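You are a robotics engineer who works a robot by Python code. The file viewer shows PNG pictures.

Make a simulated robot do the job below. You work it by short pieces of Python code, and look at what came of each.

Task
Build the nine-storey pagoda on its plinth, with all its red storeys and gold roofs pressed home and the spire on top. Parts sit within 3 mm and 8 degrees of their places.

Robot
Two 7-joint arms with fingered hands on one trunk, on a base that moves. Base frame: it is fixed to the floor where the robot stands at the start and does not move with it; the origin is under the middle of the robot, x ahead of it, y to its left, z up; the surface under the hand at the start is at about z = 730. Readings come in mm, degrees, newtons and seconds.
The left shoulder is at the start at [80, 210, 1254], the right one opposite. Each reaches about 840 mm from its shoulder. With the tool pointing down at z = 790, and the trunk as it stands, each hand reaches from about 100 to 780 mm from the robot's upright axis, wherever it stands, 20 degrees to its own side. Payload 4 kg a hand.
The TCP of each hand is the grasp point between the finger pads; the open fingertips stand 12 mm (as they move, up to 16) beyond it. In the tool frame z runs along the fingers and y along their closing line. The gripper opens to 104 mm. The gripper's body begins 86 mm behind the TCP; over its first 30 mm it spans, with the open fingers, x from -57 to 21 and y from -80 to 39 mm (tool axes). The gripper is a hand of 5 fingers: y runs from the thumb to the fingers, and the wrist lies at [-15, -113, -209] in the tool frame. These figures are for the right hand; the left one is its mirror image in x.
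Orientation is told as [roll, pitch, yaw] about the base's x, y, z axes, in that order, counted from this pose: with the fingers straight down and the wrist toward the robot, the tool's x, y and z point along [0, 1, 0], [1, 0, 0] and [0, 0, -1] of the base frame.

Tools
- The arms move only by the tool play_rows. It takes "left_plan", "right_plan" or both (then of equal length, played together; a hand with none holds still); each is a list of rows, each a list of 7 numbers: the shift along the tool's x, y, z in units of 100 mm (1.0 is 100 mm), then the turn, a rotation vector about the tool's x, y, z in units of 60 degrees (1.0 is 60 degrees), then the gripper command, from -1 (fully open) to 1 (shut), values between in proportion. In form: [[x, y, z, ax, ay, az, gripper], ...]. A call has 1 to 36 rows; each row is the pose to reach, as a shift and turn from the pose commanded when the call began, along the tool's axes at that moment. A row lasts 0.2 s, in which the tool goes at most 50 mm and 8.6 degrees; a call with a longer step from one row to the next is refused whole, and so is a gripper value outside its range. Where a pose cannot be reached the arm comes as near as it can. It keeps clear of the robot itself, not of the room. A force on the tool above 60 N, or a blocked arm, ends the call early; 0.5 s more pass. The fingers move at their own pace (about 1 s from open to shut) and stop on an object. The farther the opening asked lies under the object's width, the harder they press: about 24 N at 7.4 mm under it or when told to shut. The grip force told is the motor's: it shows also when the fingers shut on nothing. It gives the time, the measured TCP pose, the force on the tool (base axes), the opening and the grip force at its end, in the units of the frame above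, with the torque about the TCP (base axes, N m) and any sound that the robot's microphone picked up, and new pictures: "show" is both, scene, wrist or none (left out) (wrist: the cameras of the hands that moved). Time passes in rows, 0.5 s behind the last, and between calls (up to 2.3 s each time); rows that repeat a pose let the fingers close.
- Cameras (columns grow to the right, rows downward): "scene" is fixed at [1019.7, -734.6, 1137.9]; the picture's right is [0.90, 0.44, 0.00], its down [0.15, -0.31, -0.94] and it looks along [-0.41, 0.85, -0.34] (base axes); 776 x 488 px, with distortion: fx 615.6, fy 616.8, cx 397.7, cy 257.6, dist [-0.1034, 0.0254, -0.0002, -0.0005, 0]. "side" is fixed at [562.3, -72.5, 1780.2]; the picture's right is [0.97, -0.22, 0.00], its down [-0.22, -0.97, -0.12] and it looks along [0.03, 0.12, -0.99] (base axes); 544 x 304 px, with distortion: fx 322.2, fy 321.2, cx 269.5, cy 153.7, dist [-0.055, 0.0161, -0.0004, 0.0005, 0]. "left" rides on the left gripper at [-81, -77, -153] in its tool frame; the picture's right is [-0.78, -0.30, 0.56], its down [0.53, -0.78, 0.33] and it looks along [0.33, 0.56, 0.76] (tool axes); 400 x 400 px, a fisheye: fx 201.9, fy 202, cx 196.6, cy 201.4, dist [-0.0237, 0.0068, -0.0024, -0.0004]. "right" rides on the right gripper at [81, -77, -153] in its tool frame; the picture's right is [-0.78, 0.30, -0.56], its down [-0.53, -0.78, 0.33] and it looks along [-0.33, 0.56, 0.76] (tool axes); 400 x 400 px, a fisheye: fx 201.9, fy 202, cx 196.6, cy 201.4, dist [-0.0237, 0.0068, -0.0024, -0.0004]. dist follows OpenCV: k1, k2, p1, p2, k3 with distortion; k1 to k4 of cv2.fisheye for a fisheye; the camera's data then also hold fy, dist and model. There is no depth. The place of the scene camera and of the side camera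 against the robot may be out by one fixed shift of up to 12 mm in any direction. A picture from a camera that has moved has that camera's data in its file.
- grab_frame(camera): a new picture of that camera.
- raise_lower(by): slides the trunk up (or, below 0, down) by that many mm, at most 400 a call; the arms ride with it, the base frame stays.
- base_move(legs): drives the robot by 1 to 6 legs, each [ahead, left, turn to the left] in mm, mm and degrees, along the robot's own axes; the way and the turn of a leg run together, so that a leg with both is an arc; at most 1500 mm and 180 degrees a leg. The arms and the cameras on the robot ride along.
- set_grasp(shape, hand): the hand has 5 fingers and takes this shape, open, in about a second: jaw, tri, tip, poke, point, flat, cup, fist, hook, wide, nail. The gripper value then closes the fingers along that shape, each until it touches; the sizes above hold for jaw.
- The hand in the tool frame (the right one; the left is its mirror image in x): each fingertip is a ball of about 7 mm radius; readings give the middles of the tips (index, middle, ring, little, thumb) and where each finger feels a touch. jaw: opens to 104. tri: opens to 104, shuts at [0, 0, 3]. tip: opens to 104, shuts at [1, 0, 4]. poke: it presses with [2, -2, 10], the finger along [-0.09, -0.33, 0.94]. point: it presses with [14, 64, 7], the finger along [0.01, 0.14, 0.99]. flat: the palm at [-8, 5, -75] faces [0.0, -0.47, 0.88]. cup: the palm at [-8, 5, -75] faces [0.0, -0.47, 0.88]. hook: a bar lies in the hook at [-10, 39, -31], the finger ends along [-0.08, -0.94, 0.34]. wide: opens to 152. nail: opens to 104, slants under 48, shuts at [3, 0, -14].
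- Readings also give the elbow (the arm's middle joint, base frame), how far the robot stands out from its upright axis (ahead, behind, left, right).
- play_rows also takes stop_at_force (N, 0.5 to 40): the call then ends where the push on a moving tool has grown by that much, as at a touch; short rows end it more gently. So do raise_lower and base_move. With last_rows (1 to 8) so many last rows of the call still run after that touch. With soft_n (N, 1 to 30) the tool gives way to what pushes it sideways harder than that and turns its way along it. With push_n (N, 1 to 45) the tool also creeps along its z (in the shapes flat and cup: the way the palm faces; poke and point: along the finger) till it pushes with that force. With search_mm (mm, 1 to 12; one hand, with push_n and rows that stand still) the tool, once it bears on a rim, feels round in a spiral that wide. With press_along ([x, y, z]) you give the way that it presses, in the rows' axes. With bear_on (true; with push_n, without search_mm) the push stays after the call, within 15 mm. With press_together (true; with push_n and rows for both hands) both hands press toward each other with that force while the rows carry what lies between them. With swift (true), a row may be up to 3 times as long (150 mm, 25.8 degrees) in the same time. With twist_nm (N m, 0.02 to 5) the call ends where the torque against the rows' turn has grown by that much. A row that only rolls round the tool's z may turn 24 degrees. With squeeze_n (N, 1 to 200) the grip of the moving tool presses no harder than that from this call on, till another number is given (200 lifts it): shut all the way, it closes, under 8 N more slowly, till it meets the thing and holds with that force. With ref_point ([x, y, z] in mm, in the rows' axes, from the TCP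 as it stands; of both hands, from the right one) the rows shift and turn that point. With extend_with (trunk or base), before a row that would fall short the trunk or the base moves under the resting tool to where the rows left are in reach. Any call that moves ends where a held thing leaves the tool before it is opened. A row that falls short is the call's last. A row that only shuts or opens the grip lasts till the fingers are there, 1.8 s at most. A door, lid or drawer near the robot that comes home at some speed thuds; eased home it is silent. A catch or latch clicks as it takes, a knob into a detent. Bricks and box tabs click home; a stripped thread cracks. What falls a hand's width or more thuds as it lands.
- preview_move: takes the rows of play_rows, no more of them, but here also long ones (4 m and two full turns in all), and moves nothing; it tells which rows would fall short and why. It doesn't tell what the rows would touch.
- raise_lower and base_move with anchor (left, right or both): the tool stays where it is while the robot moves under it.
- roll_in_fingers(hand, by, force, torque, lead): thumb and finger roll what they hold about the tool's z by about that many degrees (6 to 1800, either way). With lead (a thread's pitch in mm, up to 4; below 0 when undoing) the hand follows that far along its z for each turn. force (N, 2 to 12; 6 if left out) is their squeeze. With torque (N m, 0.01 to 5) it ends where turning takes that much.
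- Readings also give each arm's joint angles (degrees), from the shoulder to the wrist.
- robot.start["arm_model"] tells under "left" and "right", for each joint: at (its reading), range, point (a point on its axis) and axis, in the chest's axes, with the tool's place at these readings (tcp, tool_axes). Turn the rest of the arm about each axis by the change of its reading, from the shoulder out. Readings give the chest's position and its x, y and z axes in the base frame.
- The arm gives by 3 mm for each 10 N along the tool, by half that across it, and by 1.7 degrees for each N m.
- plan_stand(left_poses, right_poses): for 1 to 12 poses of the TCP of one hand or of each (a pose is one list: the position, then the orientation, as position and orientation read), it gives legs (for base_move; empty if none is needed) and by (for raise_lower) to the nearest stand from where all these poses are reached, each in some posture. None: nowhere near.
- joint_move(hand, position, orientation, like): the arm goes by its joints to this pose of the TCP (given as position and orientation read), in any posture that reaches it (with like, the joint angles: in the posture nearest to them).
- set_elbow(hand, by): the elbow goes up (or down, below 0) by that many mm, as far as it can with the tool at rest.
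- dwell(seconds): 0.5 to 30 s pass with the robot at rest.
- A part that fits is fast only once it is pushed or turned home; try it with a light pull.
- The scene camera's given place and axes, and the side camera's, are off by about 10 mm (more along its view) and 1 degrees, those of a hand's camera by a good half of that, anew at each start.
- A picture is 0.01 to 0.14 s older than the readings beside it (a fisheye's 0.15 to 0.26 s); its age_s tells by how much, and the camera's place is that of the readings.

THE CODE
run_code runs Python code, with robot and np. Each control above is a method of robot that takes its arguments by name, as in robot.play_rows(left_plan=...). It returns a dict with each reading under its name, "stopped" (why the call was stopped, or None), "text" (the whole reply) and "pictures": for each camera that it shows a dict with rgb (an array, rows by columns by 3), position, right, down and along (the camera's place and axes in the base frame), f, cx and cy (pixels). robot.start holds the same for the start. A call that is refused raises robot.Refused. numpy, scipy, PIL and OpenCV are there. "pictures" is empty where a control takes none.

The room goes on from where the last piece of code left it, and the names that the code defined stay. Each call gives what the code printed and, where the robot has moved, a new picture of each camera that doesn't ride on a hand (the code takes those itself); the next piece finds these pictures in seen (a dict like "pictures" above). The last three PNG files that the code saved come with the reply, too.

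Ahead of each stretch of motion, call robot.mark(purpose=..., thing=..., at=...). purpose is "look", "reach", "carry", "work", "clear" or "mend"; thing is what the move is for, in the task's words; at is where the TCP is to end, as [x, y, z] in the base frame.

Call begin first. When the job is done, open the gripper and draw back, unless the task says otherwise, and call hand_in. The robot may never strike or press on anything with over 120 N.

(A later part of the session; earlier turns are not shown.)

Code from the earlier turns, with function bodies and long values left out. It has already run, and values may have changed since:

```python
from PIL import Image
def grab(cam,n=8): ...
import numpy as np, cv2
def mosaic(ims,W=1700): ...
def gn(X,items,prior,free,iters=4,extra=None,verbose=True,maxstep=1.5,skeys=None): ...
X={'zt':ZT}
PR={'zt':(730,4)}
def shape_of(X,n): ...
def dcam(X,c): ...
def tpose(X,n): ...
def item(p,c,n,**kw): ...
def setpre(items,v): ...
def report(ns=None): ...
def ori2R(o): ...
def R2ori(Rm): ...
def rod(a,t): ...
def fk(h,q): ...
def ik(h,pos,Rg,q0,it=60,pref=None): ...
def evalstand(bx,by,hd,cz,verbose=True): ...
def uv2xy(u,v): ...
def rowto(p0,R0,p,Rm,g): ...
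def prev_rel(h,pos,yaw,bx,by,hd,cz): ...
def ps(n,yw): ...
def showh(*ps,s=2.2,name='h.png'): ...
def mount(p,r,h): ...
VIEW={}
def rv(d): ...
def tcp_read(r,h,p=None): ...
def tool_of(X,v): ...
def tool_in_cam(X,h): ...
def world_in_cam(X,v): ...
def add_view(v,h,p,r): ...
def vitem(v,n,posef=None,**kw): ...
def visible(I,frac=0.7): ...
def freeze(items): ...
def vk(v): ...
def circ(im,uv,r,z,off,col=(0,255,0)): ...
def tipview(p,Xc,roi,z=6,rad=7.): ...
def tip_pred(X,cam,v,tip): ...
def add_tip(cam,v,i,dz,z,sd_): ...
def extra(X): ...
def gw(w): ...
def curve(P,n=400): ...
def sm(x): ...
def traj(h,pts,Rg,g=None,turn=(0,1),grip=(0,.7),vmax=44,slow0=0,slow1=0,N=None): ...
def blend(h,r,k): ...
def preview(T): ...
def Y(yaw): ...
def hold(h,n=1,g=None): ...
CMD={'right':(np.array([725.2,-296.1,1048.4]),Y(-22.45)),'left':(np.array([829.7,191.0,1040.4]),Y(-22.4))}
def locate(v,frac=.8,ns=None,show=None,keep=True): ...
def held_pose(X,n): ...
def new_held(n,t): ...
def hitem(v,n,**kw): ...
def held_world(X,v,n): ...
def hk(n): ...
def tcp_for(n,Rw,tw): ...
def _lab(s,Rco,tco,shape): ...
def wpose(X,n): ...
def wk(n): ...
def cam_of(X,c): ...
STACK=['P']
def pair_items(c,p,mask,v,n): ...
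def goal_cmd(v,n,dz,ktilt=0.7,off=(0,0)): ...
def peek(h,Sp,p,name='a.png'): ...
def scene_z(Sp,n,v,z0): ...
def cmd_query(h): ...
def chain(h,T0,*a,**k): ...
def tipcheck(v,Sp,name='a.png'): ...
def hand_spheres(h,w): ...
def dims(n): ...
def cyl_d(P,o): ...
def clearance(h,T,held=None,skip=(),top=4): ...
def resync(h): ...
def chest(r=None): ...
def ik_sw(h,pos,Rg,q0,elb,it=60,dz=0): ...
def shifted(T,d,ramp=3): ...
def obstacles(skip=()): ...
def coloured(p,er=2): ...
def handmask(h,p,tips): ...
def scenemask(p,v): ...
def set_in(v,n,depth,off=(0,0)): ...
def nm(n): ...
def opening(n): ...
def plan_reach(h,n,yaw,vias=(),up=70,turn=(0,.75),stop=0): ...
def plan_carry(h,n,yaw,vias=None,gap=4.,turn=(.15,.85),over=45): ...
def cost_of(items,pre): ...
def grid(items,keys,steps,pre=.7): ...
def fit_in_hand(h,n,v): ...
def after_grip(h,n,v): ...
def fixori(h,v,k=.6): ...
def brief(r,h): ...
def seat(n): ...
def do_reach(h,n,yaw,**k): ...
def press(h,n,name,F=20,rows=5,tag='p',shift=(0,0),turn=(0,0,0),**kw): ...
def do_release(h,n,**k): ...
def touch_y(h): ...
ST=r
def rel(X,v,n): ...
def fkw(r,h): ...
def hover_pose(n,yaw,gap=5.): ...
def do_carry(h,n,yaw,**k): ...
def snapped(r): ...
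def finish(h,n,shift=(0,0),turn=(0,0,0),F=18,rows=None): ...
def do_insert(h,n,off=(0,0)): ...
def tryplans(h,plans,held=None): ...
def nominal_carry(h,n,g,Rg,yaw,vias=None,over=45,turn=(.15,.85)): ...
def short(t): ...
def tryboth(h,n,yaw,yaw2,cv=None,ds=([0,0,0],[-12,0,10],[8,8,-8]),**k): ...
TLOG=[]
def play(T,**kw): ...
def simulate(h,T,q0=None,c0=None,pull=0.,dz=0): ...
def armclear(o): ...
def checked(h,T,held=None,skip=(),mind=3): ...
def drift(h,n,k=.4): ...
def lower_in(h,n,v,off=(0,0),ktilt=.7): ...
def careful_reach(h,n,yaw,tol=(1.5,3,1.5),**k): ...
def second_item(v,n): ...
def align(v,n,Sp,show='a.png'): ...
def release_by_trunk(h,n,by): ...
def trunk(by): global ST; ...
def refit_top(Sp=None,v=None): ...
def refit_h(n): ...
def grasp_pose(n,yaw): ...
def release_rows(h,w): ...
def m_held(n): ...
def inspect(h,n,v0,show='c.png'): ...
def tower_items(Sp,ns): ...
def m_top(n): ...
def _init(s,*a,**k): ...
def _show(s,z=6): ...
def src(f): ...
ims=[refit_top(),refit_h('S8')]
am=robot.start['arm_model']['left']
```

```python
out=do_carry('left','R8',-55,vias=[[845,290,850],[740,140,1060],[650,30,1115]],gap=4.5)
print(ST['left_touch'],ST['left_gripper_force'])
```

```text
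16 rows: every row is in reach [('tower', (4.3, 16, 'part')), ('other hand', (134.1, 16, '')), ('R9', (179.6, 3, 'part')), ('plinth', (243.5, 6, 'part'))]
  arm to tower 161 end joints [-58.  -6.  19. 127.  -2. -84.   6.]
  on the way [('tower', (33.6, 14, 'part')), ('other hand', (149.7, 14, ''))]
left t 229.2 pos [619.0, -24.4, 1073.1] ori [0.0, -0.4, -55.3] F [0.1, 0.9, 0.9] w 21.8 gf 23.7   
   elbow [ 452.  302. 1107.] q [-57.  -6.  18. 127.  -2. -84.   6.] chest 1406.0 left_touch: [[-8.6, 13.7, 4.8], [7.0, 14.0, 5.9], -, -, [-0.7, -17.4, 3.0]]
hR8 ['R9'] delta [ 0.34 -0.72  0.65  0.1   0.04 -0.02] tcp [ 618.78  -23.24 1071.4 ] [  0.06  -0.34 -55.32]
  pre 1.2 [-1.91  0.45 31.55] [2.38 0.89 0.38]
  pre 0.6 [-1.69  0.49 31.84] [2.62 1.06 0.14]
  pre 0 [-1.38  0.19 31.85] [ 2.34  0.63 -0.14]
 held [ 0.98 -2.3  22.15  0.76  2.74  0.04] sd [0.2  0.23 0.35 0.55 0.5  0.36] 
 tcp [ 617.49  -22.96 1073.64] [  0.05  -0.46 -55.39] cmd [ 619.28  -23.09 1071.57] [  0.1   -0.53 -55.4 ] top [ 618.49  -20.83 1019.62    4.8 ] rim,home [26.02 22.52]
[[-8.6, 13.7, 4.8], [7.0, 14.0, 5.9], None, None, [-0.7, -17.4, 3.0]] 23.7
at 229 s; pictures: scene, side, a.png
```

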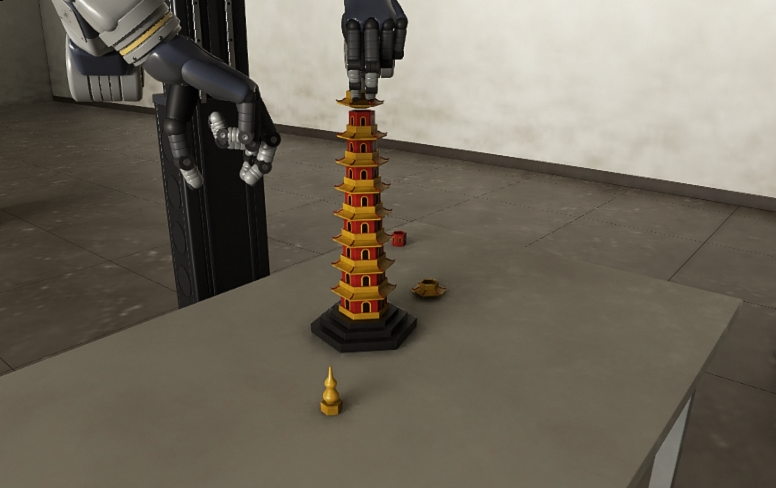

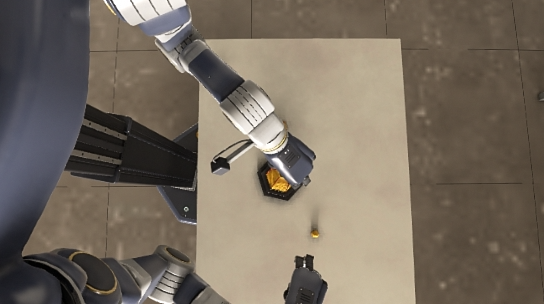

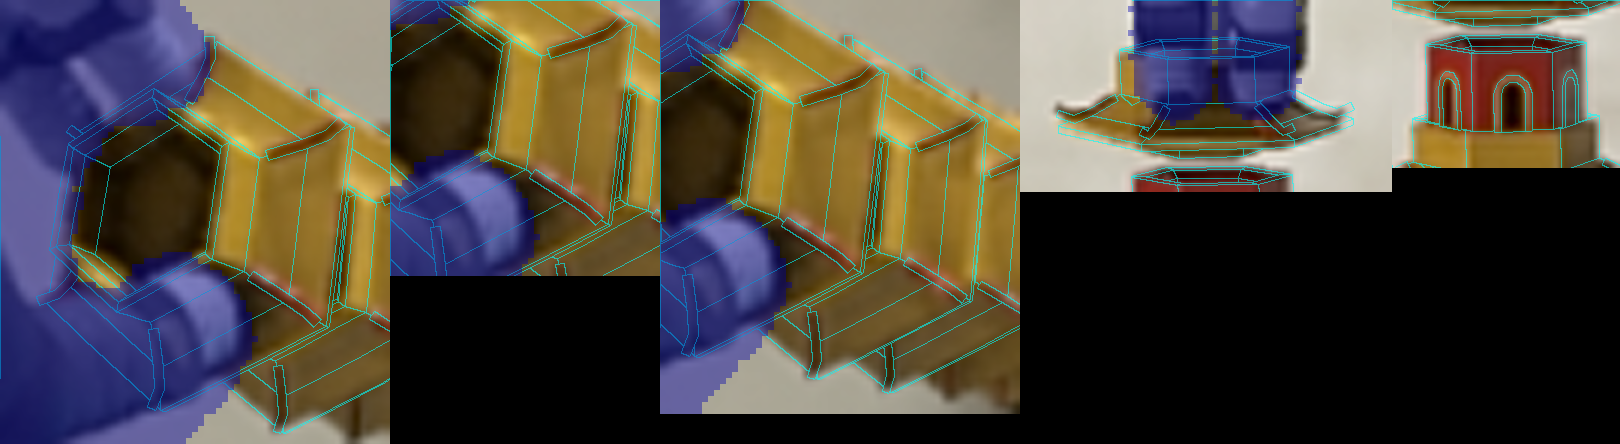

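```python
Sp=grab('scene',6)
im=Image.fromarray(np.clip(Sp['f32'],0,255).astype(np.uint8)).crop((322,78,402,148)).resize((1120,980),Image.BICUBIC);im.save('b.png')
print(type(out), len(out) if hasattr(out,'__len__') else '')
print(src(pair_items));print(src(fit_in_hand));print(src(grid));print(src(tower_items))
print({k:round(X[k],2) for k in X if k.startswith('R:')}, {k:PR.get(k) for k in hk('R8')})
```

```text
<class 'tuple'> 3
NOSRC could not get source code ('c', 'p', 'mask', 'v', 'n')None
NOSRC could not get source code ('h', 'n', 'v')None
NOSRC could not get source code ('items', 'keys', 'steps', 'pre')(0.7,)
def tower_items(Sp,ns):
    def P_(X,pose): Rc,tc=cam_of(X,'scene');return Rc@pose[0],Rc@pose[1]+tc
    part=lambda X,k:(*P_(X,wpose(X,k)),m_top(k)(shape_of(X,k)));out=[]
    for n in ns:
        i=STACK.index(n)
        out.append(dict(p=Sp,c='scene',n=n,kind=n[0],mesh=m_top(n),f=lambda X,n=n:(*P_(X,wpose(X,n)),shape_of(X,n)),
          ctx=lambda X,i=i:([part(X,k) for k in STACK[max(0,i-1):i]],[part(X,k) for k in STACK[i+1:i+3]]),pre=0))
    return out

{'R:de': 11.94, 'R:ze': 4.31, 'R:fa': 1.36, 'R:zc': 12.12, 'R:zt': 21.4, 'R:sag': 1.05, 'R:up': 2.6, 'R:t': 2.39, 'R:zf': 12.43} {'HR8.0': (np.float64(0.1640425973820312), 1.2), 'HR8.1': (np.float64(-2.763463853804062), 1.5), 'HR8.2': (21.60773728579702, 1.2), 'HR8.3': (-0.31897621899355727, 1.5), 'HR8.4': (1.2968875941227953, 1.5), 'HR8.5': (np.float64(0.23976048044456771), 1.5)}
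at 229 s; pictures: b.png
```

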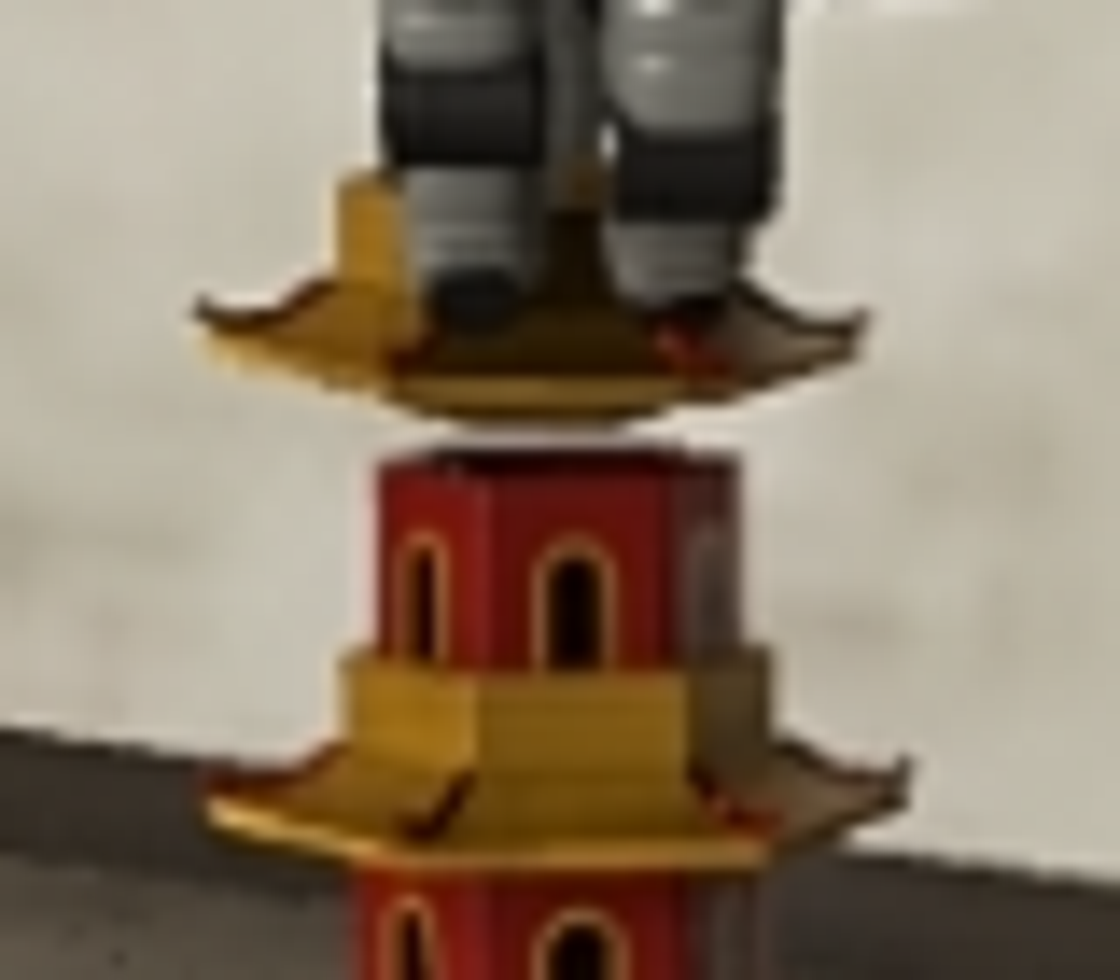

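```python
print([type(o) for o in out]); 
import dis
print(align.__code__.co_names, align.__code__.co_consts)
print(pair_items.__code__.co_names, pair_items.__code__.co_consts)
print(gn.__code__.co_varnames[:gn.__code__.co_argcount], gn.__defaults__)
print(VIEW['hR8'].keys())
if isinstance(out[0],list): print([(I['c'],I['n'],I.get('kind'),list(I.keys())) for I in out[0]])
```

```text
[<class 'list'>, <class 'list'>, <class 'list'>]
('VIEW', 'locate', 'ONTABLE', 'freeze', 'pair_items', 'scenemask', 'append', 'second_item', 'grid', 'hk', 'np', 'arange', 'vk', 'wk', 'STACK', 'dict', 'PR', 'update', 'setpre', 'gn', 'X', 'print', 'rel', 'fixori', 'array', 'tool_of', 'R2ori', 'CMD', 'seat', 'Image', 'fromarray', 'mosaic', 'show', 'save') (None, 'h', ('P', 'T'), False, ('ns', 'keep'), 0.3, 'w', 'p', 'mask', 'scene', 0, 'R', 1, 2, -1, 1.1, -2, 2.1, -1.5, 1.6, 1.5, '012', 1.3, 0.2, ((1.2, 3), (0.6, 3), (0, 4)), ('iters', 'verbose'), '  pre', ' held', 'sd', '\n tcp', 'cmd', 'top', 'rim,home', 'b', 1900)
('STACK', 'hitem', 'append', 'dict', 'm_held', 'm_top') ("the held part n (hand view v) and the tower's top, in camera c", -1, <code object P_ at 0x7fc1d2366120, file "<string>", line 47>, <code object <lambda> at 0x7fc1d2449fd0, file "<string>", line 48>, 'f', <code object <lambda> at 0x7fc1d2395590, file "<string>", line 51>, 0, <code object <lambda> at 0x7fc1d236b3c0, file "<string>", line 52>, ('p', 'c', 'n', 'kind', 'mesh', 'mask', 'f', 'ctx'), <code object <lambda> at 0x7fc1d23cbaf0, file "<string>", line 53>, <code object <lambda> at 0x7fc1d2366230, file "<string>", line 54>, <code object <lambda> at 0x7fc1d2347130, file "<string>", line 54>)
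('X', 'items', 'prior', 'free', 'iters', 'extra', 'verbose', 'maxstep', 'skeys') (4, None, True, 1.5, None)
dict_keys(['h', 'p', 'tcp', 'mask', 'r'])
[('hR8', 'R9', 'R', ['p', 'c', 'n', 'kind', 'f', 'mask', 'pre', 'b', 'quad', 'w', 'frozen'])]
at 229 s; pictures: none, as the robot has not moved
```

```python
for L in out: print([(I['c'],I['n'],I.get('w'),I.get('frozen'),I.get('pre')) for I in L])
import io,contextlib
buf=io.StringIO()
with contextlib.redirect_stdout(buf): dis.dis(align)
t=buf.getvalue()
# compact view of the calls
import re
print(' '.join(m for m in re.findall(r'\((.*?)\)\s*$',t,flags=re.M))[:3800])
```

```text
[('hR8', 'R9', 0.3, True, 0.0)]
[('hR8', 'R8', None, None, 0), ('hR8', 'S8', None, None, 0), ('hR8', 'R7', None, None, 0)]
[('scene', 'R8', None, None, 0), ('scene', 'S8', None, None, 0)]
VIEW v 'h' h locate + NULL v ONTABLE q to L5 q, q ('P', 'T') to L4 to L2 q to L2 q False ('ns', 'keep') lm lm to L8 I 0.3 I 'w' to L7 freeze + NULL lm pair_items + NULL v VIEW v 'p' VIEW v 'mask' v, n A pair_items + NULL 'scene' Sp scenemask + NULL Sp, v v, n B n 0 'R' bool(==) to L9 A append + NULL|self second_item + NULL v, n grid + NULL A None 1 hk + NULL n None 2 np arange + NULL|self -1 1.1 1 np arange + NULL|self -2 2.1 1 d grid + NULL A 1 None vk + NULL v None 2 np arange + NULL|self -1.5 1.6 1.5 2 * d2 grid + NULL A 0 B 0 hk + NULL n 2 np arange + NULL|self -2 2.1 1 d3 vk + NULL v hk + NULL n + wk + NULL STACK -1 + fr dict + NULL PR pr, pr update + NULL|self vk + NULL v k to L14 k, k 0 k -1 '012' to L12 1.3 to L13 0.2 to L11 k ((1.2, 3), (0.6, 3), (0, 4)) to L17 pre it setpre + NULL A, B + pre gn + NULL X lm, A + B + pr, fr it False ('iters', 'verbose') sd_ print + NULL '  pre' pre rel + NULL X v, n INTRINSIC_LIST_TO_TUPLE to L16 fixori + NULL h, v print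 + NULL ' held' np array + NULL|self hk + NULL n k to L20 k X k to L19 k 'sd' np array + NULL|self hk + NULL n k to L24 k sd_ k to L23 k '\n tcp' tool_of + NULL X v 0 R2ori + NULL tool_of + NULL X v 1 'cmd' CMD h 0 R2ori + NULL CMD h 1 'top' np array + NULL|self wk + NULL STACK -1 k to L28 k X k to L27 k 'rim,home' np array + NULL|self seat + NULL n show to L36 Image fromarray + NULL|self mosaic + NULL A, B + I to L34 I 'b' I to L33 to L31 I 'b' show + NULL|self to L31 I 1900 save + NULL|self show lm, A B q k k k k I
at 229 s; pictures: none, as the robot has not moved
```

```python
def refine(v,n,out,starts,wscene=1.,show='a.png',loose=3.):
    lm,A,B=out;fr=vk(v)+hk(n)+wk(STACK[-1]);pr=dict(PR)
    for k in vk(v): pr[k]=(0,1.3 if k[-1] in'012' else .2)
    for j in(3,4): pr[hk(n)[j]]=(X[hk(n)[j]],loose)
    x0={k:X[k] for k in fr};res_=[]
    for I in B: I['w']=wscene
    for s in starts:
        X.update(x0)
        for k,d in zip(hk(n),s): X[k]+=d
        for pre,it in((.6,3),(0,5)):
            setpre(A+B,pre);gn(X,lm+A+B,pr,fr,iters=it,verbose=False)
        cs=[I['b'].cost/I['b'].cost0 for I in A+B];d,e=rel(X,v,n)
        print(s,np.round(cs,3),round(sum(cs),3),d,e);res_.append((sum(cs),{k:X[k] for k in fr},[I['b'].show() for I in A+B]))
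    c,x,ims=min(res_,key=lambda r:r[0]);X.update(x);Image.fromarray(mosaic(ims,1900)).save(show);print('best',*rel(X,v,n),[round(X[k],2) for k in hk(n)])
lm,A,B=out;B=pair_items('scene',Sp,scenemask(Sp,'hR8'),'hR8','R8')
refine('hR8','R8',(lm,A,B),[(0,0,0,0,0,0),(0,0,0,0,-3,0),(0,0,0,0,3,0),(0,0,-1,2,-3,0),(0,0,-1,-2,3,0),(-1,0,-1,0,-4,0)],wscene=2.)
```

```text
(0, 0, 0, 0, 0, 0) [0.52 0.48 0.58 0.29 0.2 ] 2.074 [-1.84  0.38 32.13] [3.44 1.38 0.12]
(0, 0, 0, 0, -3, 0) [0.51 0.47 0.58 0.29 0.2 ] 2.049 [-1.62  0.27 31.95] [3.23 0.97 0.08]
(0, 0, 0, 0, 3, 0) [0.52 0.48 0.57 0.29 0.2 ] 2.056 [-1.74  0.39 32.11] [3.49 1.12 0.17]
(0, 0, -1, 2, -3, 0) [0.51 0.48 0.57 0.29 0.2 ] 2.049 [-1.63  0.24 32.06] [3.28 1.01 0.12]
(0, 0, -1, -2, 3, 0) [0.52 0.48 0.58 0.29 0.2 ] 2.066 [-1.59  0.3  32.09] [ 3.3   0.93 -0.07]
(-1, 0, -1, 0, -4, 0) [0.53 0.49 0.58 0.29 0.2 ] 2.084 [-2.    0.53 32.19] [3.9  1.33 0.43]
best [-1.63  0.24 32.06] [3.28 1.01 0.12] [np.float64(1.05), np.float64(-2.41), np.float64(22.4), 0.97, 3.74, np.float64(0.32)]
at 229 s; pictures: a.png
```

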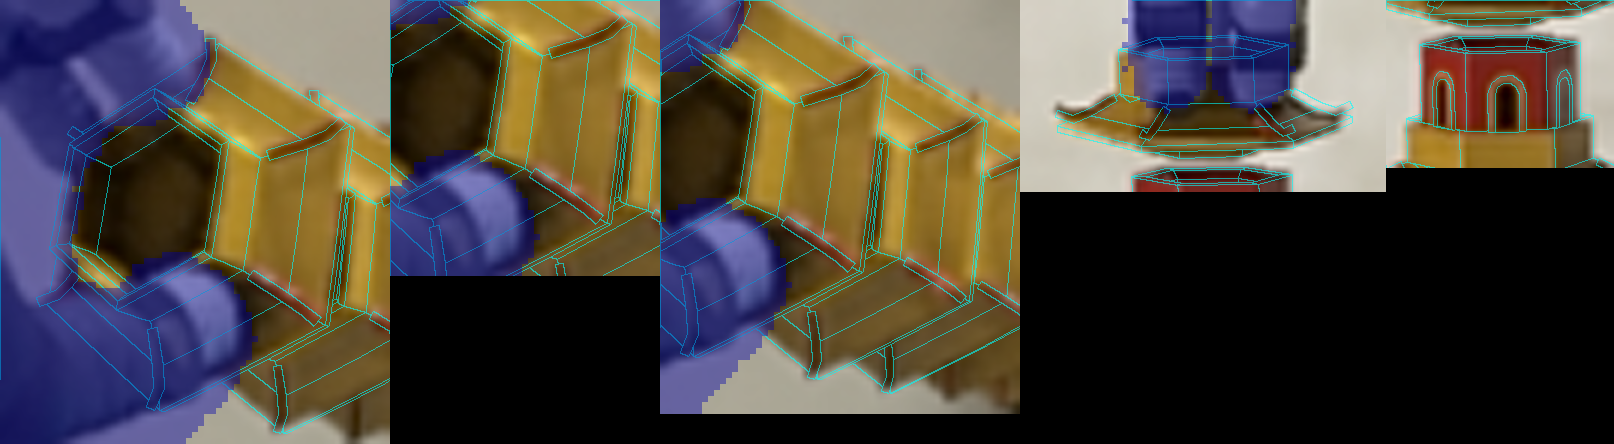

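```python
x0={k:X[k] for k in hk('R8')}
pr=dict(PR)
for j,k in enumerate(hk('R8')): pr[k]=(X[k],[3,.5,3,2,6,1][j])
ims=[]
for s in[(0,0,0,0,0,0),(1,0,0,0,-3,0),(1,0,0,0,3,0),(-1,0,0,0,-3,0)]:
    X.update(x0)
    for k,d in zip(hk('R8'),s): X[k]+=d
    for pre,it in((.6,4),(0,8)):
        setpre(B[:1],pre);gn(X,B[:1],pr,hk('R8'),iters=it,verbose=False)
    print(round(B[0]['b'].cost/B[0]['b'].cost0,3),*rel(X,'hR8','R8'),np.array([X[k] for k in hk('R8')]));ims.append(B[0]['b'].show())
X.update(x0)
Image.fromarray(mosaic(ims,800)).resize((1600,2*mosaic(ims,800).shape[0])).save('a.png')
print(tool_of(X,'hR8')[1])
```

```text
0.267 [-2.27 -0.22 31.4 ] [ 0.74  1.42 -0.3 ] [ 0.26 -2.4  23.06 -0.81  1.89 -0.09]
0.263 [-2.36 -0.19 31.3 ] [ 0.61  1.41 -0.25] [ 0.2  -2.48 23.15 -0.87  1.77 -0.04]
0.267 [-2.26 -0.3  31.46] [ 1.03  1.45 -0.14] [ 0.22 -2.33 22.99 -0.67  2.14  0.06]
0.264 [-2.21 -0.36 31.42] [ 0.8   1.5  -0.23] [ 0.23 -2.25 23.03 -0.84  1.98 -0.02]
[[ 0.82  0.57  0.01]
 [ 0.57 -0.82 -0.01]
 [ 0.    0.01 -1.  ]]
at 229 s; pictures: a.png
```

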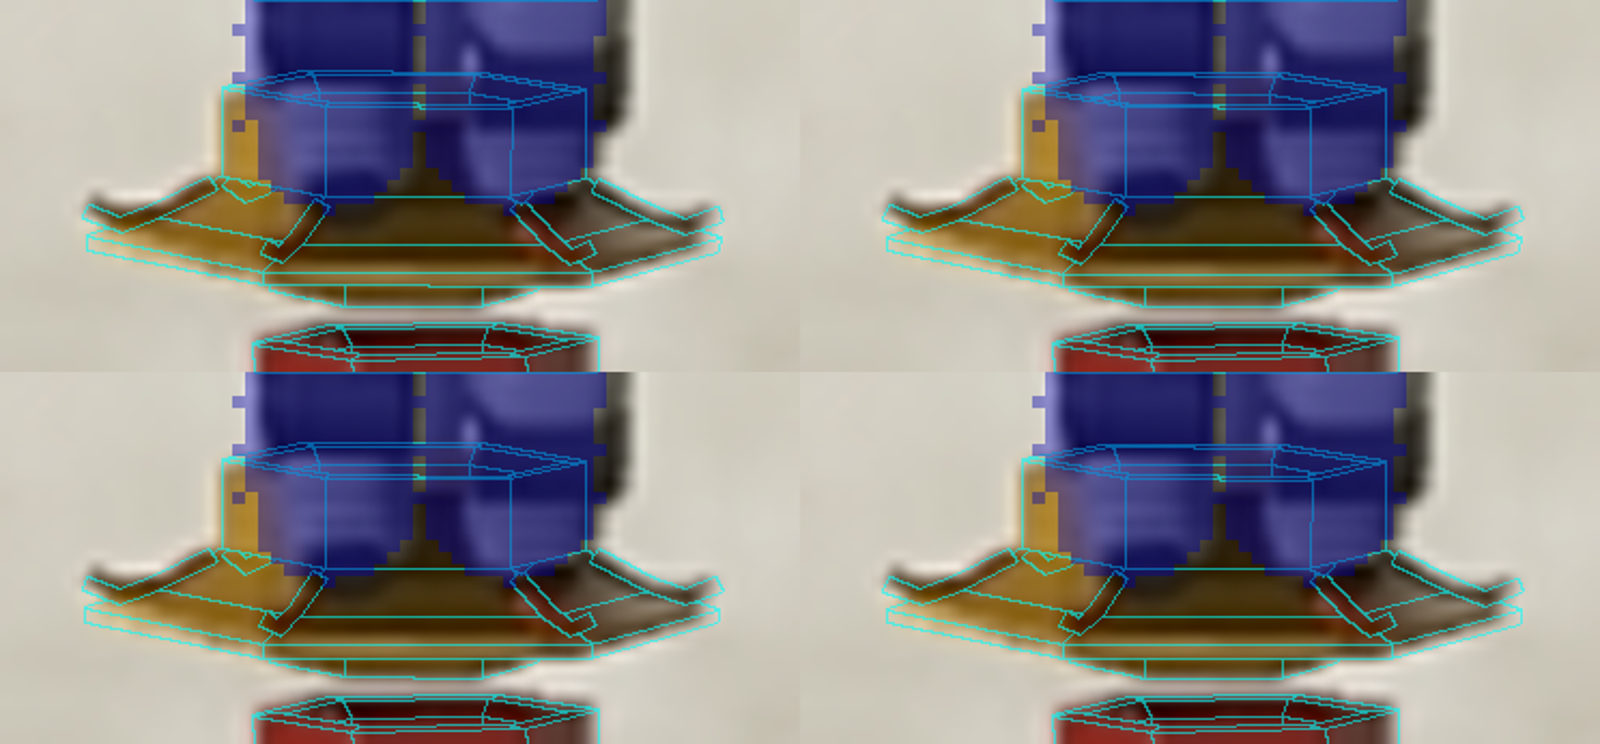

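```python
def refine2(v,n,out,shp,wscene=2.,show='a.png',loose=3.):
    lm,A,B=out;sk=[f'{n}.{q}' for q in shp];fr=vk(v)+hk(n)+wk(STACK[-1])+sk;pr=dict(PR)
    for k in sk:
        if k not in X: X[k]=0.
        pr[k]=(X[k],.25 if k.endswith('.a') else .8)
    for k in vk(v): pr[k]=(0,1.3 if k[-1] in'012' else .2)
    for j in(3,4): pr[hk(n)[j]]=(X[hk(n)[j]],loose)
    for I in B: I['w']=wscene
    for pre,it in((.6,3),(0,8)):
        setpre(A+B,pre);gn(X,lm+A+B,pr,fr,iters=it,verbose=False)
        print(np.round([I['b'].cost/I['b'].cost0 for I in A+B],3),*rel(X,v,n),{k:round(X[k],2) for k in sk},np.array([X[k] for k in hk(n)]))
    Image.fromarray(mosaic([I['b'].show() for I in A+B],1900)).save(show)
refine2('hR8','R8',(lm,A,B),['de','ze','up','a'])
```

```text
[0.36 0.33 0.44 0.17 0.11] [-2.27  0.06 31.44] [ 2.57  1.73 -0.1 ] {'R8.de': -0.98, 'R8.ze': 0.64, 'R8.up': -0.06, 'R8.a': 15.63} [-0.   -2.76 22.1  -0.03  3.54  0.07]
[0.44 0.41 0.54 0.24 0.18] [-2.53 -0.05 31.27] [ 2.18  2.29 -0.15] {'R8.de': -1.11, 'R8.ze': 0.81, 'R8.up': -0.34, 'R8.a': 15.49} [-0.45 -3.05 21.82 -0.71  3.51  0.02]
at 229 s; pictures: a.png
```

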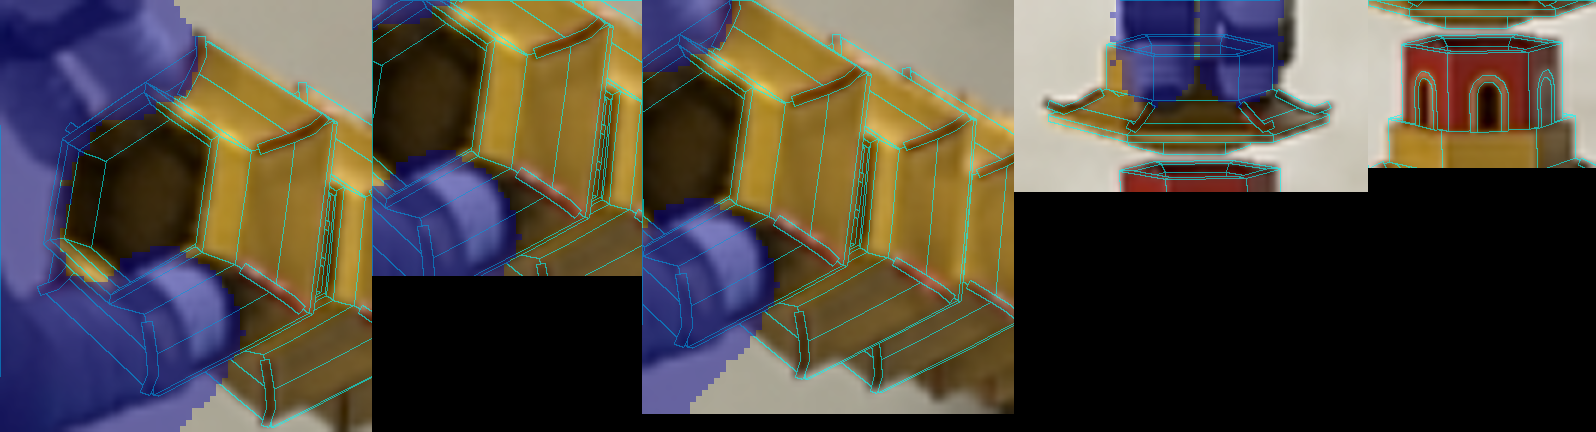

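```python
def refine2(v,n,out,keys,wscene=2.,show='a.png',loose=3.,extra_items=(),rounds=((.6,2),(0,8))):
    lm,A,B=out;fr=vk(v)+hk(n)+wk(STACK[-1])+list(keys);pr=dict(PR)
    for k in keys:
        if k not in X: X[k]=0.
        if k[0]!='W': pr[k]=(X[k],.2 if k.endswith('.a') else .7)
    for k in vk(v): pr[k]=(0,1.3 if k[-1] in'012' else .2)
    for j in(3,4): pr[hk(n)[j]]=(X[hk(n)[j]],loose)
    B=B+list(extra_items)
    for I in B: I['w']=wscene
    for pre,it in rounds:
        setpre(A+B,pre);gn(X,lm+A+B,pr,fr,iters=it,verbose=False)
        print(np.round([I['b'].cost/I['b'].cost0 for I in A+B],3),*rel(X,v,n),{k:round(X[k],2) for k in keys},np.array([X[k] for k in hk(n)]))
    Image.fromarray(mosaic([I['b'].show() for I in A+B],1900)).save(show)
refine2('hR8','R8',(lm,A,B),['R8.de','R8.ze','R8.up','R7.de','R7.ze','R7.up','WR7.z'],extra_items=tower_items(Sp,['R7']))
print(tool_of(X,'hR8')[0],CMD['left'][0],ST['left_position'],touch_y('left'),[X[k] for k in wk('S8')])
```

```text
[0.35 0.31 0.4  0.17 0.1  0.2 ] [-2.38 -0.43 31.14] [ 1.74  1.79 -0.28] {'R8.de': -1.1, 'R8.ze': 0.76, 'R8.up': -0.43, 'R7.de': -0.82, 'R7.ze': 0.59, 'R7.up': 0.21, 'WR7.z': 1008.24} [-0.5  -2.85 21.68 -0.54  2.85 -0.1 ]
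[0.44 0.4  0.51 0.24 0.18 0.28] [-2.38 -0.6  31.05] [ 1.81  2.15 -0.39] {'R8.de': -1.19, 'R8.ze': 0.88, 'R8.up': -0.46, 'R7.de': -0.95, 'R7.ze': 0.68, 'R7.up': 0.16, 'WR7.z': 1008.24} [-0.57 -3.04 21.62 -0.79  3.09 -0.23]
[ 618.2   -23.49 1072.42] [ 619.28  -23.09 1071.57] [619.0, -24.4, 1073.1] -1.7749999999999995 [618.4927737380979, -20.81839755029677, 1019.727081201589, 4.7861355815336495]
at 229 s; pictures: a.png
```

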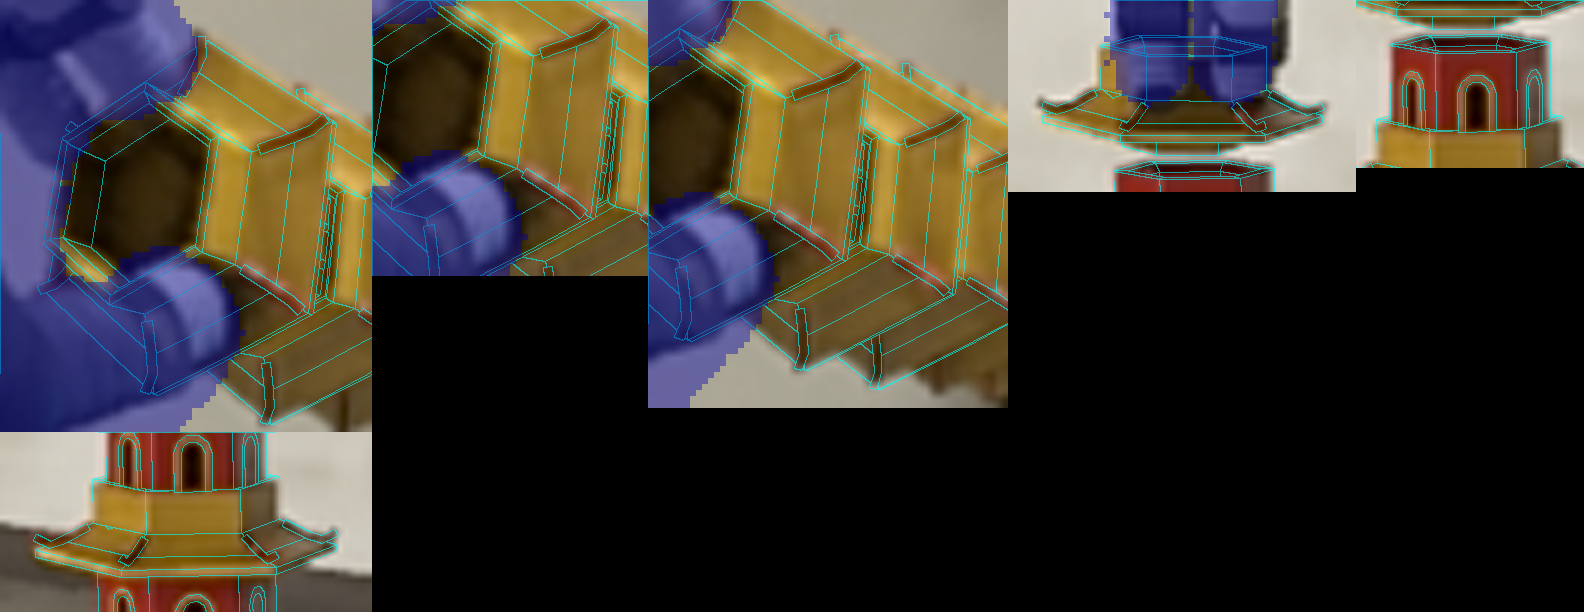

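```python
for T,q0,r in TLOG:
    if 'left' in T and T['left'][-1][0][2]>940 and np.linalg.norm(T['left'][-1][0][:2]-[619,-21])<12:
        c=T['left'][-1][0];print(round(r['time'],1),len(T['left']),c.round(1),'read-cmd',(np.array(r['left_position'])-c).round(1),'step',(c-q0['left'][1][0]).round(1),R2ori(T['left'][-1][1]).round(1),'F',r['left_wrist_force'],r['stopped'] and 'STOP')
```

```text
140.5 16 [619.6 -20.6 969.2] read-cmd [ 2.5 -0.9  0.5] step [-290.5 -106.3  217.1] [  0.   -0.3 -54.8] F [0.3, 0.6, -0.9] None
141.6 4 [617.3 -21.3 960.5] read-cmd [ 1.  -0.7  0.3] step [-2.  -0.9 -8.3] [  0.2  -0.2 -55.1] F [0.0, 0.3, -0.3] None
143.0 6 [618.1 -22.  960.8] read-cmd [ 1.1 -1.1 -2.6] step [ 0.5 -0.5  0. ] [  0.5   0.1 -55.2] F [0.0, 1.2, 17.1] None
145.3 5 [619.1 -21.5 985.1] read-cmd [-1.6  0.3 -0.6] step [ 0.  0. 34.] [  0.5   0.1 -55.2] F [-0.2, 0.5, 0.3] None
155.1 17 [616.4 -22.7 991.3] read-cmd [ 1.5 -1.4 -2. ] step [-367.4   20.6  236.5] [ -0.2   0.3 -55.6] F [0.2, -0.4, 0.1] None
156.3 5 [617.2 -22.4 981.3] read-cmd [ 2.  -0.6 -0.6] step [  1.    0.1 -10.6] [ -0.8   0.  -55.1] F [-0.2, 1.1, -0.6] None
157.7 6 [617.1 -22.2 981.2] read-cmd [-0.1 -0.4 -7.4] step [-0.4  0.4  0. ] [ -1.   -0.3 -54.9] F [0.4, 0.8, 18.1] None
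159.5 3 [617.5 -22.1 972.9] read-cmd [-0.5 -1.3 -1.7] step [0.  0.  5.1] [ -1.   -0.3 -54.9] F [0.2, 0.0, 0.6] None
169.3 15 [ 619.1  -25.6 1006.1] read-cmd [ 0.9  1.4 -1.9] step [-179.  -145.   252.3] [ -0.1  -0.2 -56.5] F [0.2, -0.3, -0.2] None
170.5 4 [620.  -26.4 997.8] read-cmd [ 1.5  0.3 -1. ] step [ 2.6 -1.2 -7.8] [ -0.1  -1.2 -54.8] F [-0.2, -0.6, -0.8] None
171.8 6 [619.9 -26.5 997.6] read-cmd [ 1.4  0.1 -3.5] step [-0.2 -0.2  0. ] [ -0.   -1.4 -54.8] F [0.4, 0.6, 18.3] None
198.6 21 [ 616.9  -21.9 1040.4] read-cmd [-0.4  1.3 -0.3] step [-400.9 -315.2  287.3] [  0.3  -0.2 -52.9] F [-0.3, -0.4, -0.3] None
199.8 4 [ 617.8  -21.7 1029.6] read-cmd [ 0.8 -0.1  1.1] step [  2.1  -0.8 -10.2] [  0.1  -0.5 -55.2] F [-0.2, 0.8, 1.6] None
200.8 4 [ 617.9  -21.6 1029.6] read-cmd [-0.3 -2.2 -0.7] step [0. 0. 0.] [  0.1  -0.5 -55.2] F [-0.2, 0.7, 17.6] None
202.7 3 [ 618.5  -21.4 1027.8] read-cmd [ 0.5 -1.4  0.1] step [0.  0.  6.1] [  0.1  -0.5 -55.2] F [0.6, 0.7, 0.3] None
213.8 17 [ 618.5  -20.1 1058.7] read-cmd [-1.  -0.5 -1.2] step [187.5 -99.4 304.6] [  0.4  -0.1 -50.8] F [0.3, -0.5, -0.1] None
215.3 5 [ 620.4  -20.1 1048.9] read-cmd [ 0.7 -0.5  5.8] step [ 1.1  0.7 -8.9] [  0.7  -0.9 -48.7] F [0.3, -0.5, 1.5] STOP
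216.5 5 [ 619.3  -19.4 1048.7] read-cmd [ 1.6 -1.5 -1. ] step [-0.9  0.9 -4.6] [  1.   -1.1 -48.1] F [0.1, 0.7, 1.2] None
217.8 6 [ 619.5  -19.3 1049.4] read-cmd [ 1.8 -1.6 -6.7] step [-0.4  0.3  0. ] [  1.1  -1.  -48.1] F [0.0, 2.6, 18.1] None
220.0 5 [ 620.8  -19.1 1069.5] read-cmd [ 0.2 -0.7 -0.4] step [ 0.   0.  34.8] [  1.1  -1.  -48.1] F [0.2, -0.1, -0.2] None
229.2 19 [ 618.9  -22.2 1071.6] read-cmd [ 0.1 -2.2  1.5] step [-232.4 -316.9  321.5] [  0.2  -0.6 -55.4] F [0.1, 0.9, 0.9] None
at 229 s; pictures: none, as the robot has not moved
```

```python
for q in('de','ze','up'): PR['R8.'+q]=(X['R8.'+q],.2)
X['R9.de']=-1.4;X['R9.ze']=1.0;X['R9.up']=-.4
do_insert('left','R8',off=(-.9,-.1))
```

```text
left t 230.3 pos [620.6, -22.5, 1063.0] ori [0.5, -2.4, -54.9] F [-0.8, -0.3, 1.0] w 22.0 gf 20.4 | HEARD snap 
   elbow [ 447.  317. 1113.] q [-57.  -9.  17. 127.  -3. -79.   8.] chest 1406.0 left_touch: [[-9.4, 13.7, 4.3], [6.8, 14.0, 6.3], -, -, [-0.2, -18.8, 2.5]]
left t 231.5 pos [620.6, -22.0, 1063.1] ori [0.6, -3.0, -54.8] F [-0.3, 0.3, 19.8] w 23.1 gf 23.3   
   elbow [ 448.  316. 1109.] q [-57. -10.  17. 126.  -3. -77.   8.] chest 1404.1 left_touch: [[-9.3, 12.8, 4.4], [5.9, 13.9, 7.7], -, -, [-0.7, -20.0, 5.1]]
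  R8 sits at [ 618.21  -21.03 1041.13    4.74] above the one below: 21.40
  home would be 22.52
  snap True height over home -1.12
at 232 s; pictures: scene, side, a.png, b.png
```

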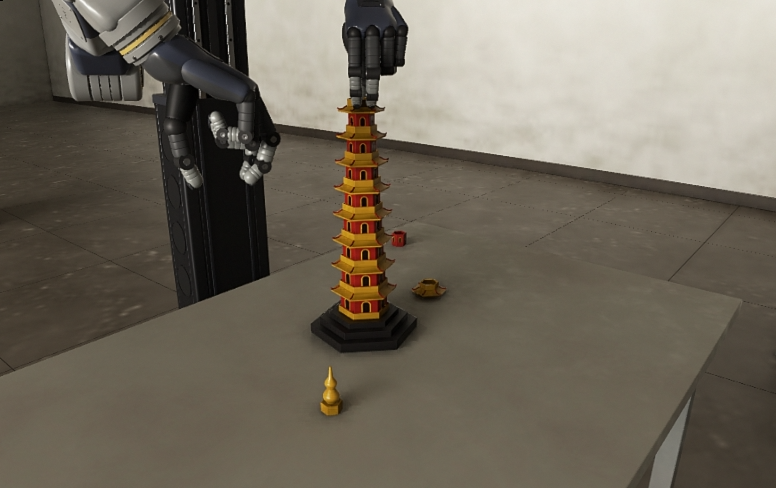

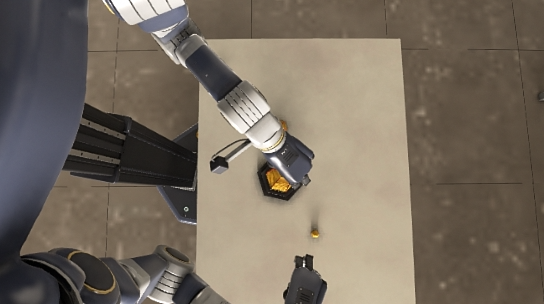

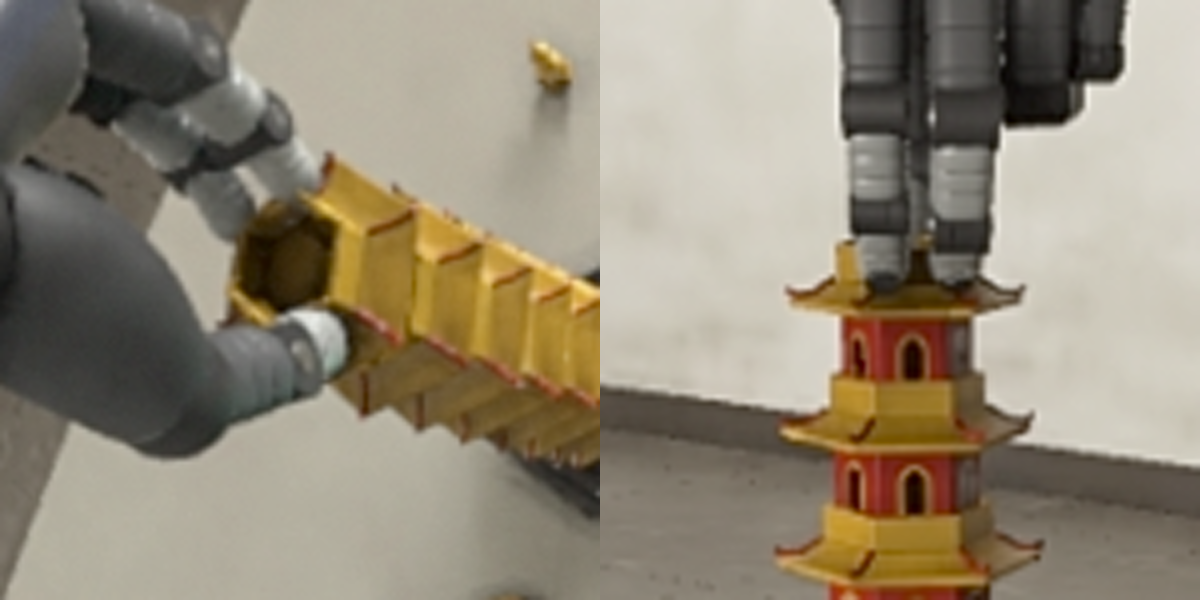

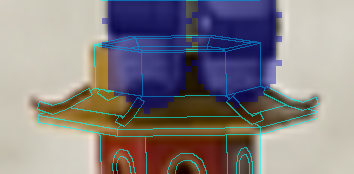

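```python
do_release('left','R8')
im=refit_top()
print(STACK[-1],[round(X[k],2) for k in wk('R8')],seat('S9'),shape_of(X,'S9'),am['range'])
for yaw,yaw2 in[(-55,-55),(-115,-55),(-115,-115)]:
    T,T2=tryboth('left','S9',yaw,yaw2,cv=[[500,342,850],[620,220,1040],[630,60,1135]],vias=[[650,100,1100],[590,310,930]],up=60,turn=(0,.7))
    o=simulate('left',T+T2);print(np.array([q[0] for q in o]).round()[::3])
```

```text
unload by 8.5
5 every row is in reach 
 released; heard None None [621.1, -23.0, 1090.2] elbow [453.7, 294.5, 1107.6]
  R8 sits at [ 618.47  -20.89 1041.49    4.9 ] above the one below: 21.76
[(0.214, [618.47, -20.93, 1041.49, 4.88]), (0.213, [618.47, -20.93, 1041.51, 4.88]), (0.208, [618.44, -20.85, 1041.51, 4.87])]
R8 [618.44, -20.85, 1041.51, 4.87] (21.397198996300503, 11.597198996300502) {'h': 25.2, 't': 3.376103352773073, 'w': 2.19670974942466, 'wf': 1.5721506702673242, 'w0': 9.043185742470397, 'w1': 17.393813927974435, 'a': 12.926239647279829} [[-107.0, 107.0], [-66.0, 124.0], [-147.0, 147.0], [2.0, 147.0], [-164.0, 164.0], [-115.0, 115.0], [-172.0, 172.0]]
-55 -55 16 16 ['ok', "( 26: the arm would meet the robot's body; short by 16.", 'ok'] [('tower', (16.4, 2, 'sph0')), ('other hand', (140.6, 1, ''))]
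[[ -55.   -8.   20.  132.    0.  -85.    3.]
 [ -43.  -37.   31.  138.   26.  -66.  -12.]
 [ -38.  -65.   33.  128.   54.  -36.  -36.]
 [ -27.  -66.   31.  108.   87.  -34.  -83.]
 [ -16.  -58.   29.   83.  104.  -40. -118.]
 [ -17.  -46.   31.   65.  106.  -43. -130.]
 [ -19.  -62.   27.   93.   99.  -36. -107.]
 [ -21.  -66.   30.  120.   72.  -38.  -69.]
 [ -25.  -50.   33.  139.   44.  -61.  -33.]
 [ -42.  -13.   26.  143.   14.  -94.   -8.]
 [ -53.   -1.   16.  130.   -2.  -92.    3.]]
-115 -55 16 16 ['ok', "( 27: the arm would meet the robot's body; short by 18.", 'ok'] [('tower', (16.1, 2, 'sph0')), ('other hand', (140.4, 1, ''))]
[[ -54.   -8.   20.  132.    2.  -85.    1.]
 [ -42.  -30.   42.  134.   45.  -79.  -39.]
 [ -41.  -44.   53.  118.   71.  -81.  -81.]
 [ -41.  -51.   50.  101.   76.  -80. -114.]
 [ -35.  -49.   40.   81.   75.  -71. -135.]
 [ -38.  -40.   42.   64.   76.  -66. -144.]
 [ -35.  -50.   41.   90.   75.  -73. -127.]
 [ -31.  -51.   46.  113.   74.  -77.  -97.]
 [ -30.  -41.   45.  134.   58.  -78.  -54.]
 [ -45.  -13.   30.  142.   16.  -94.  -10.]
 [ -56.   -1.   19.  130.   -2.  -92.    3.]]
-115 -115 16 16 ['( 28: joint 1 at its end (1 is at the shoulder); short ', '( 28: joint 1 at its end (1 is at the shoulder); short ', '( 28: joint 1 at its end (1 is at the shoulder); short '] [('tower', (16.1, 2, 'sph0')), ('other hand', (140.4, 1, ''))]
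[[ -54.   -8.   20.  132.    2.  -85.    1.]
 [ -42.  -30.   42.  134.   45.  -79.  -39.]
 [ -41.  -44.   53.  118.   71.  -81.  -81.]
 [ -41.  -51.   50.  101.   76.  -80. -114.]
 [ -35.  -49.   40.   81.   75.  -71. -135.]
 [ -38.  -40.   42.   64.   76.  -66. -144.]
 [ -35.  -50.   41.   90.   74.  -73. -128.]
 [ -42.  -50.   50.  111.   74.  -84. -104.]
 [ -64.  -38.   69.  122.   74.  -96.  -76.]
 [-107.  -36.   98.  123.   73.  -97.  -46.]
 [-107.  -49.   89.  118.   70.  -75.  -30.]]
at 234 s; pictures: scene, side
```

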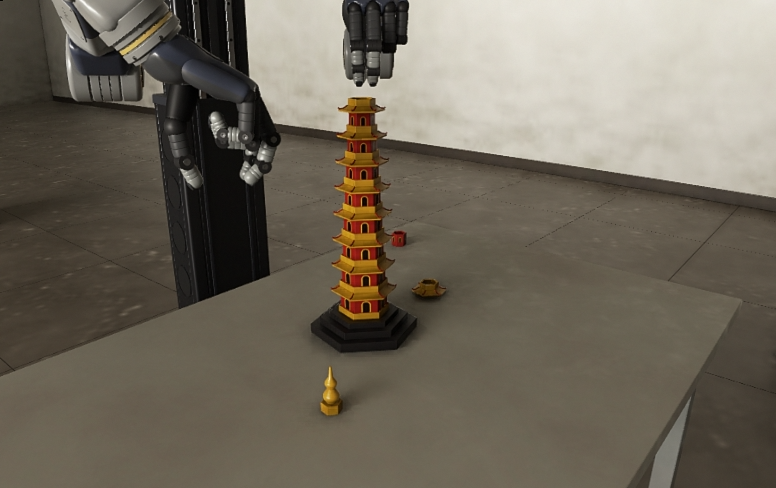

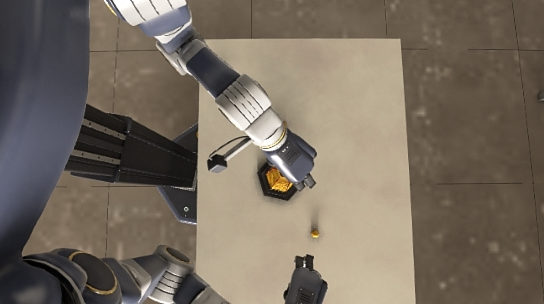

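```python
for yaw,yaw2,cv,vi in[(-55,-55,[[505,340,840],[640,210,975],[650,50,1115]],[[680,90,1090],[630,290,910]]),(-115,-55,[[505,340,840],[640,210,975],[650,50,1115]],[[680,90,1090],[610,290,920]])]:
    T,T2=tryboth('left','S9',yaw,yaw2,cv=cv,vias=vi,up=60,turn=(0,.7),ds=([0,0,0],[-12,0,10],[8,8,-8],[-8,10,10]))
    o=simulate('left',T+T2);print(np.array([q[0] for q in o]).round()[::2]);print(clearance('left',T2[:-2])[:3])
```

```text
-55 -55 16 16 ['ok', 'ok', 'ok', 'ok'] [('tower', (16.4, 2, 'sph0')), ('other hand', (140.0, 1, ''))]
[[ -54.   -8.   20.  131.    1.  -85.    2.]
 [ -45.  -22.   30.  134.   19.  -76.  -10.]
 [ -39.  -39.   36.  131.   36.  -61.  -24.]
 [ -35.  -53.   37.  122.   53.  -45.  -40.]
 [ -35.  -61.   33.  111.   73.  -33.  -62.]
 [ -29.  -63.   29.   99.   95.  -31.  -93.]
 [ -19.  -58.   28.   84.  105.  -38. -118.]
 [ -18.  -49.   30.   68.  108.  -41. -129.]
 [ -18.  -50.   29.   71.  108.  -40. -126.]
 [ -23.  -61.   26.   92.  100.  -32. -106.]
 [ -34.  -66.   25.  108.   80.  -24.  -72.]
 [ -32.  -59.   30.  121.   54.  -38.  -44.]
 [ -34.  -45.   32.  131.   38.  -57.  -27.]
 [ -40.  -25.   31.  136.   23.  -78.  -14.]
 [ -50.   -4.   24.  136.    6.  -96.   -5.]
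 [ -55.   -1.   19.  129.   -2.  -92.    3.]]
[('S9', (6.0, 1, 'sph0')), ('tower', (41.7, 14, 'sph0')), ('other hand', (170.0, 14, ''))]
-115 -55 16 16 ['ok', 'ok', 'ok', 'ok'] [('tower', (15.2, 2, 'sph0')), ('other hand', (139.6, 1, ''))]
[[ -54.   -7.   21.  131.    3.  -85.    0.]
 [ -44.  -18.   36.  132.   30.  -82.  -27.]
 [ -40.  -28.   49.  125.   53.  -83.  -57.]
 [ -40.  -35.   55.  114.   66.  -86.  -83.]
 [ -40.  -42.   54.  103.   70.  -86. -105.]
 [ -36.  -46.   48.   94.   71.  -82. -122.]
 [ -31.  -46.   42.   81.   71.  -74. -136.]
 [ -34.  -39.   43.   66.   71.  -70. -144.]
 [ -34.  -40.   43.   69.   71.  -70. -142.]
 [ -33.  -45.   43.   88.   70.  -76. -128.]
 [ -31.  -44.   45.  102.   69.  -79. -108.]
 [ -28.  -39.   44.  114.   63.  -79.  -85.]
 [ -27.  -32.   38.  126.   50.  -78.  -57.]
 [ -30.  -21.   27.  135.   28.  -83.  -27.]
 [ -39.   -3.   15.  136.    6.  -96.   -5.]
 [ -45.   -1.    9.  129.   -2.  -92.    3.]]
[('S9', (6.0, 1, 'sph0')), ('tower', (41.7, 14, 'sph0')), ('other hand', (170.0, 14, ''))]
at 234 s; pictures: scene, side
```

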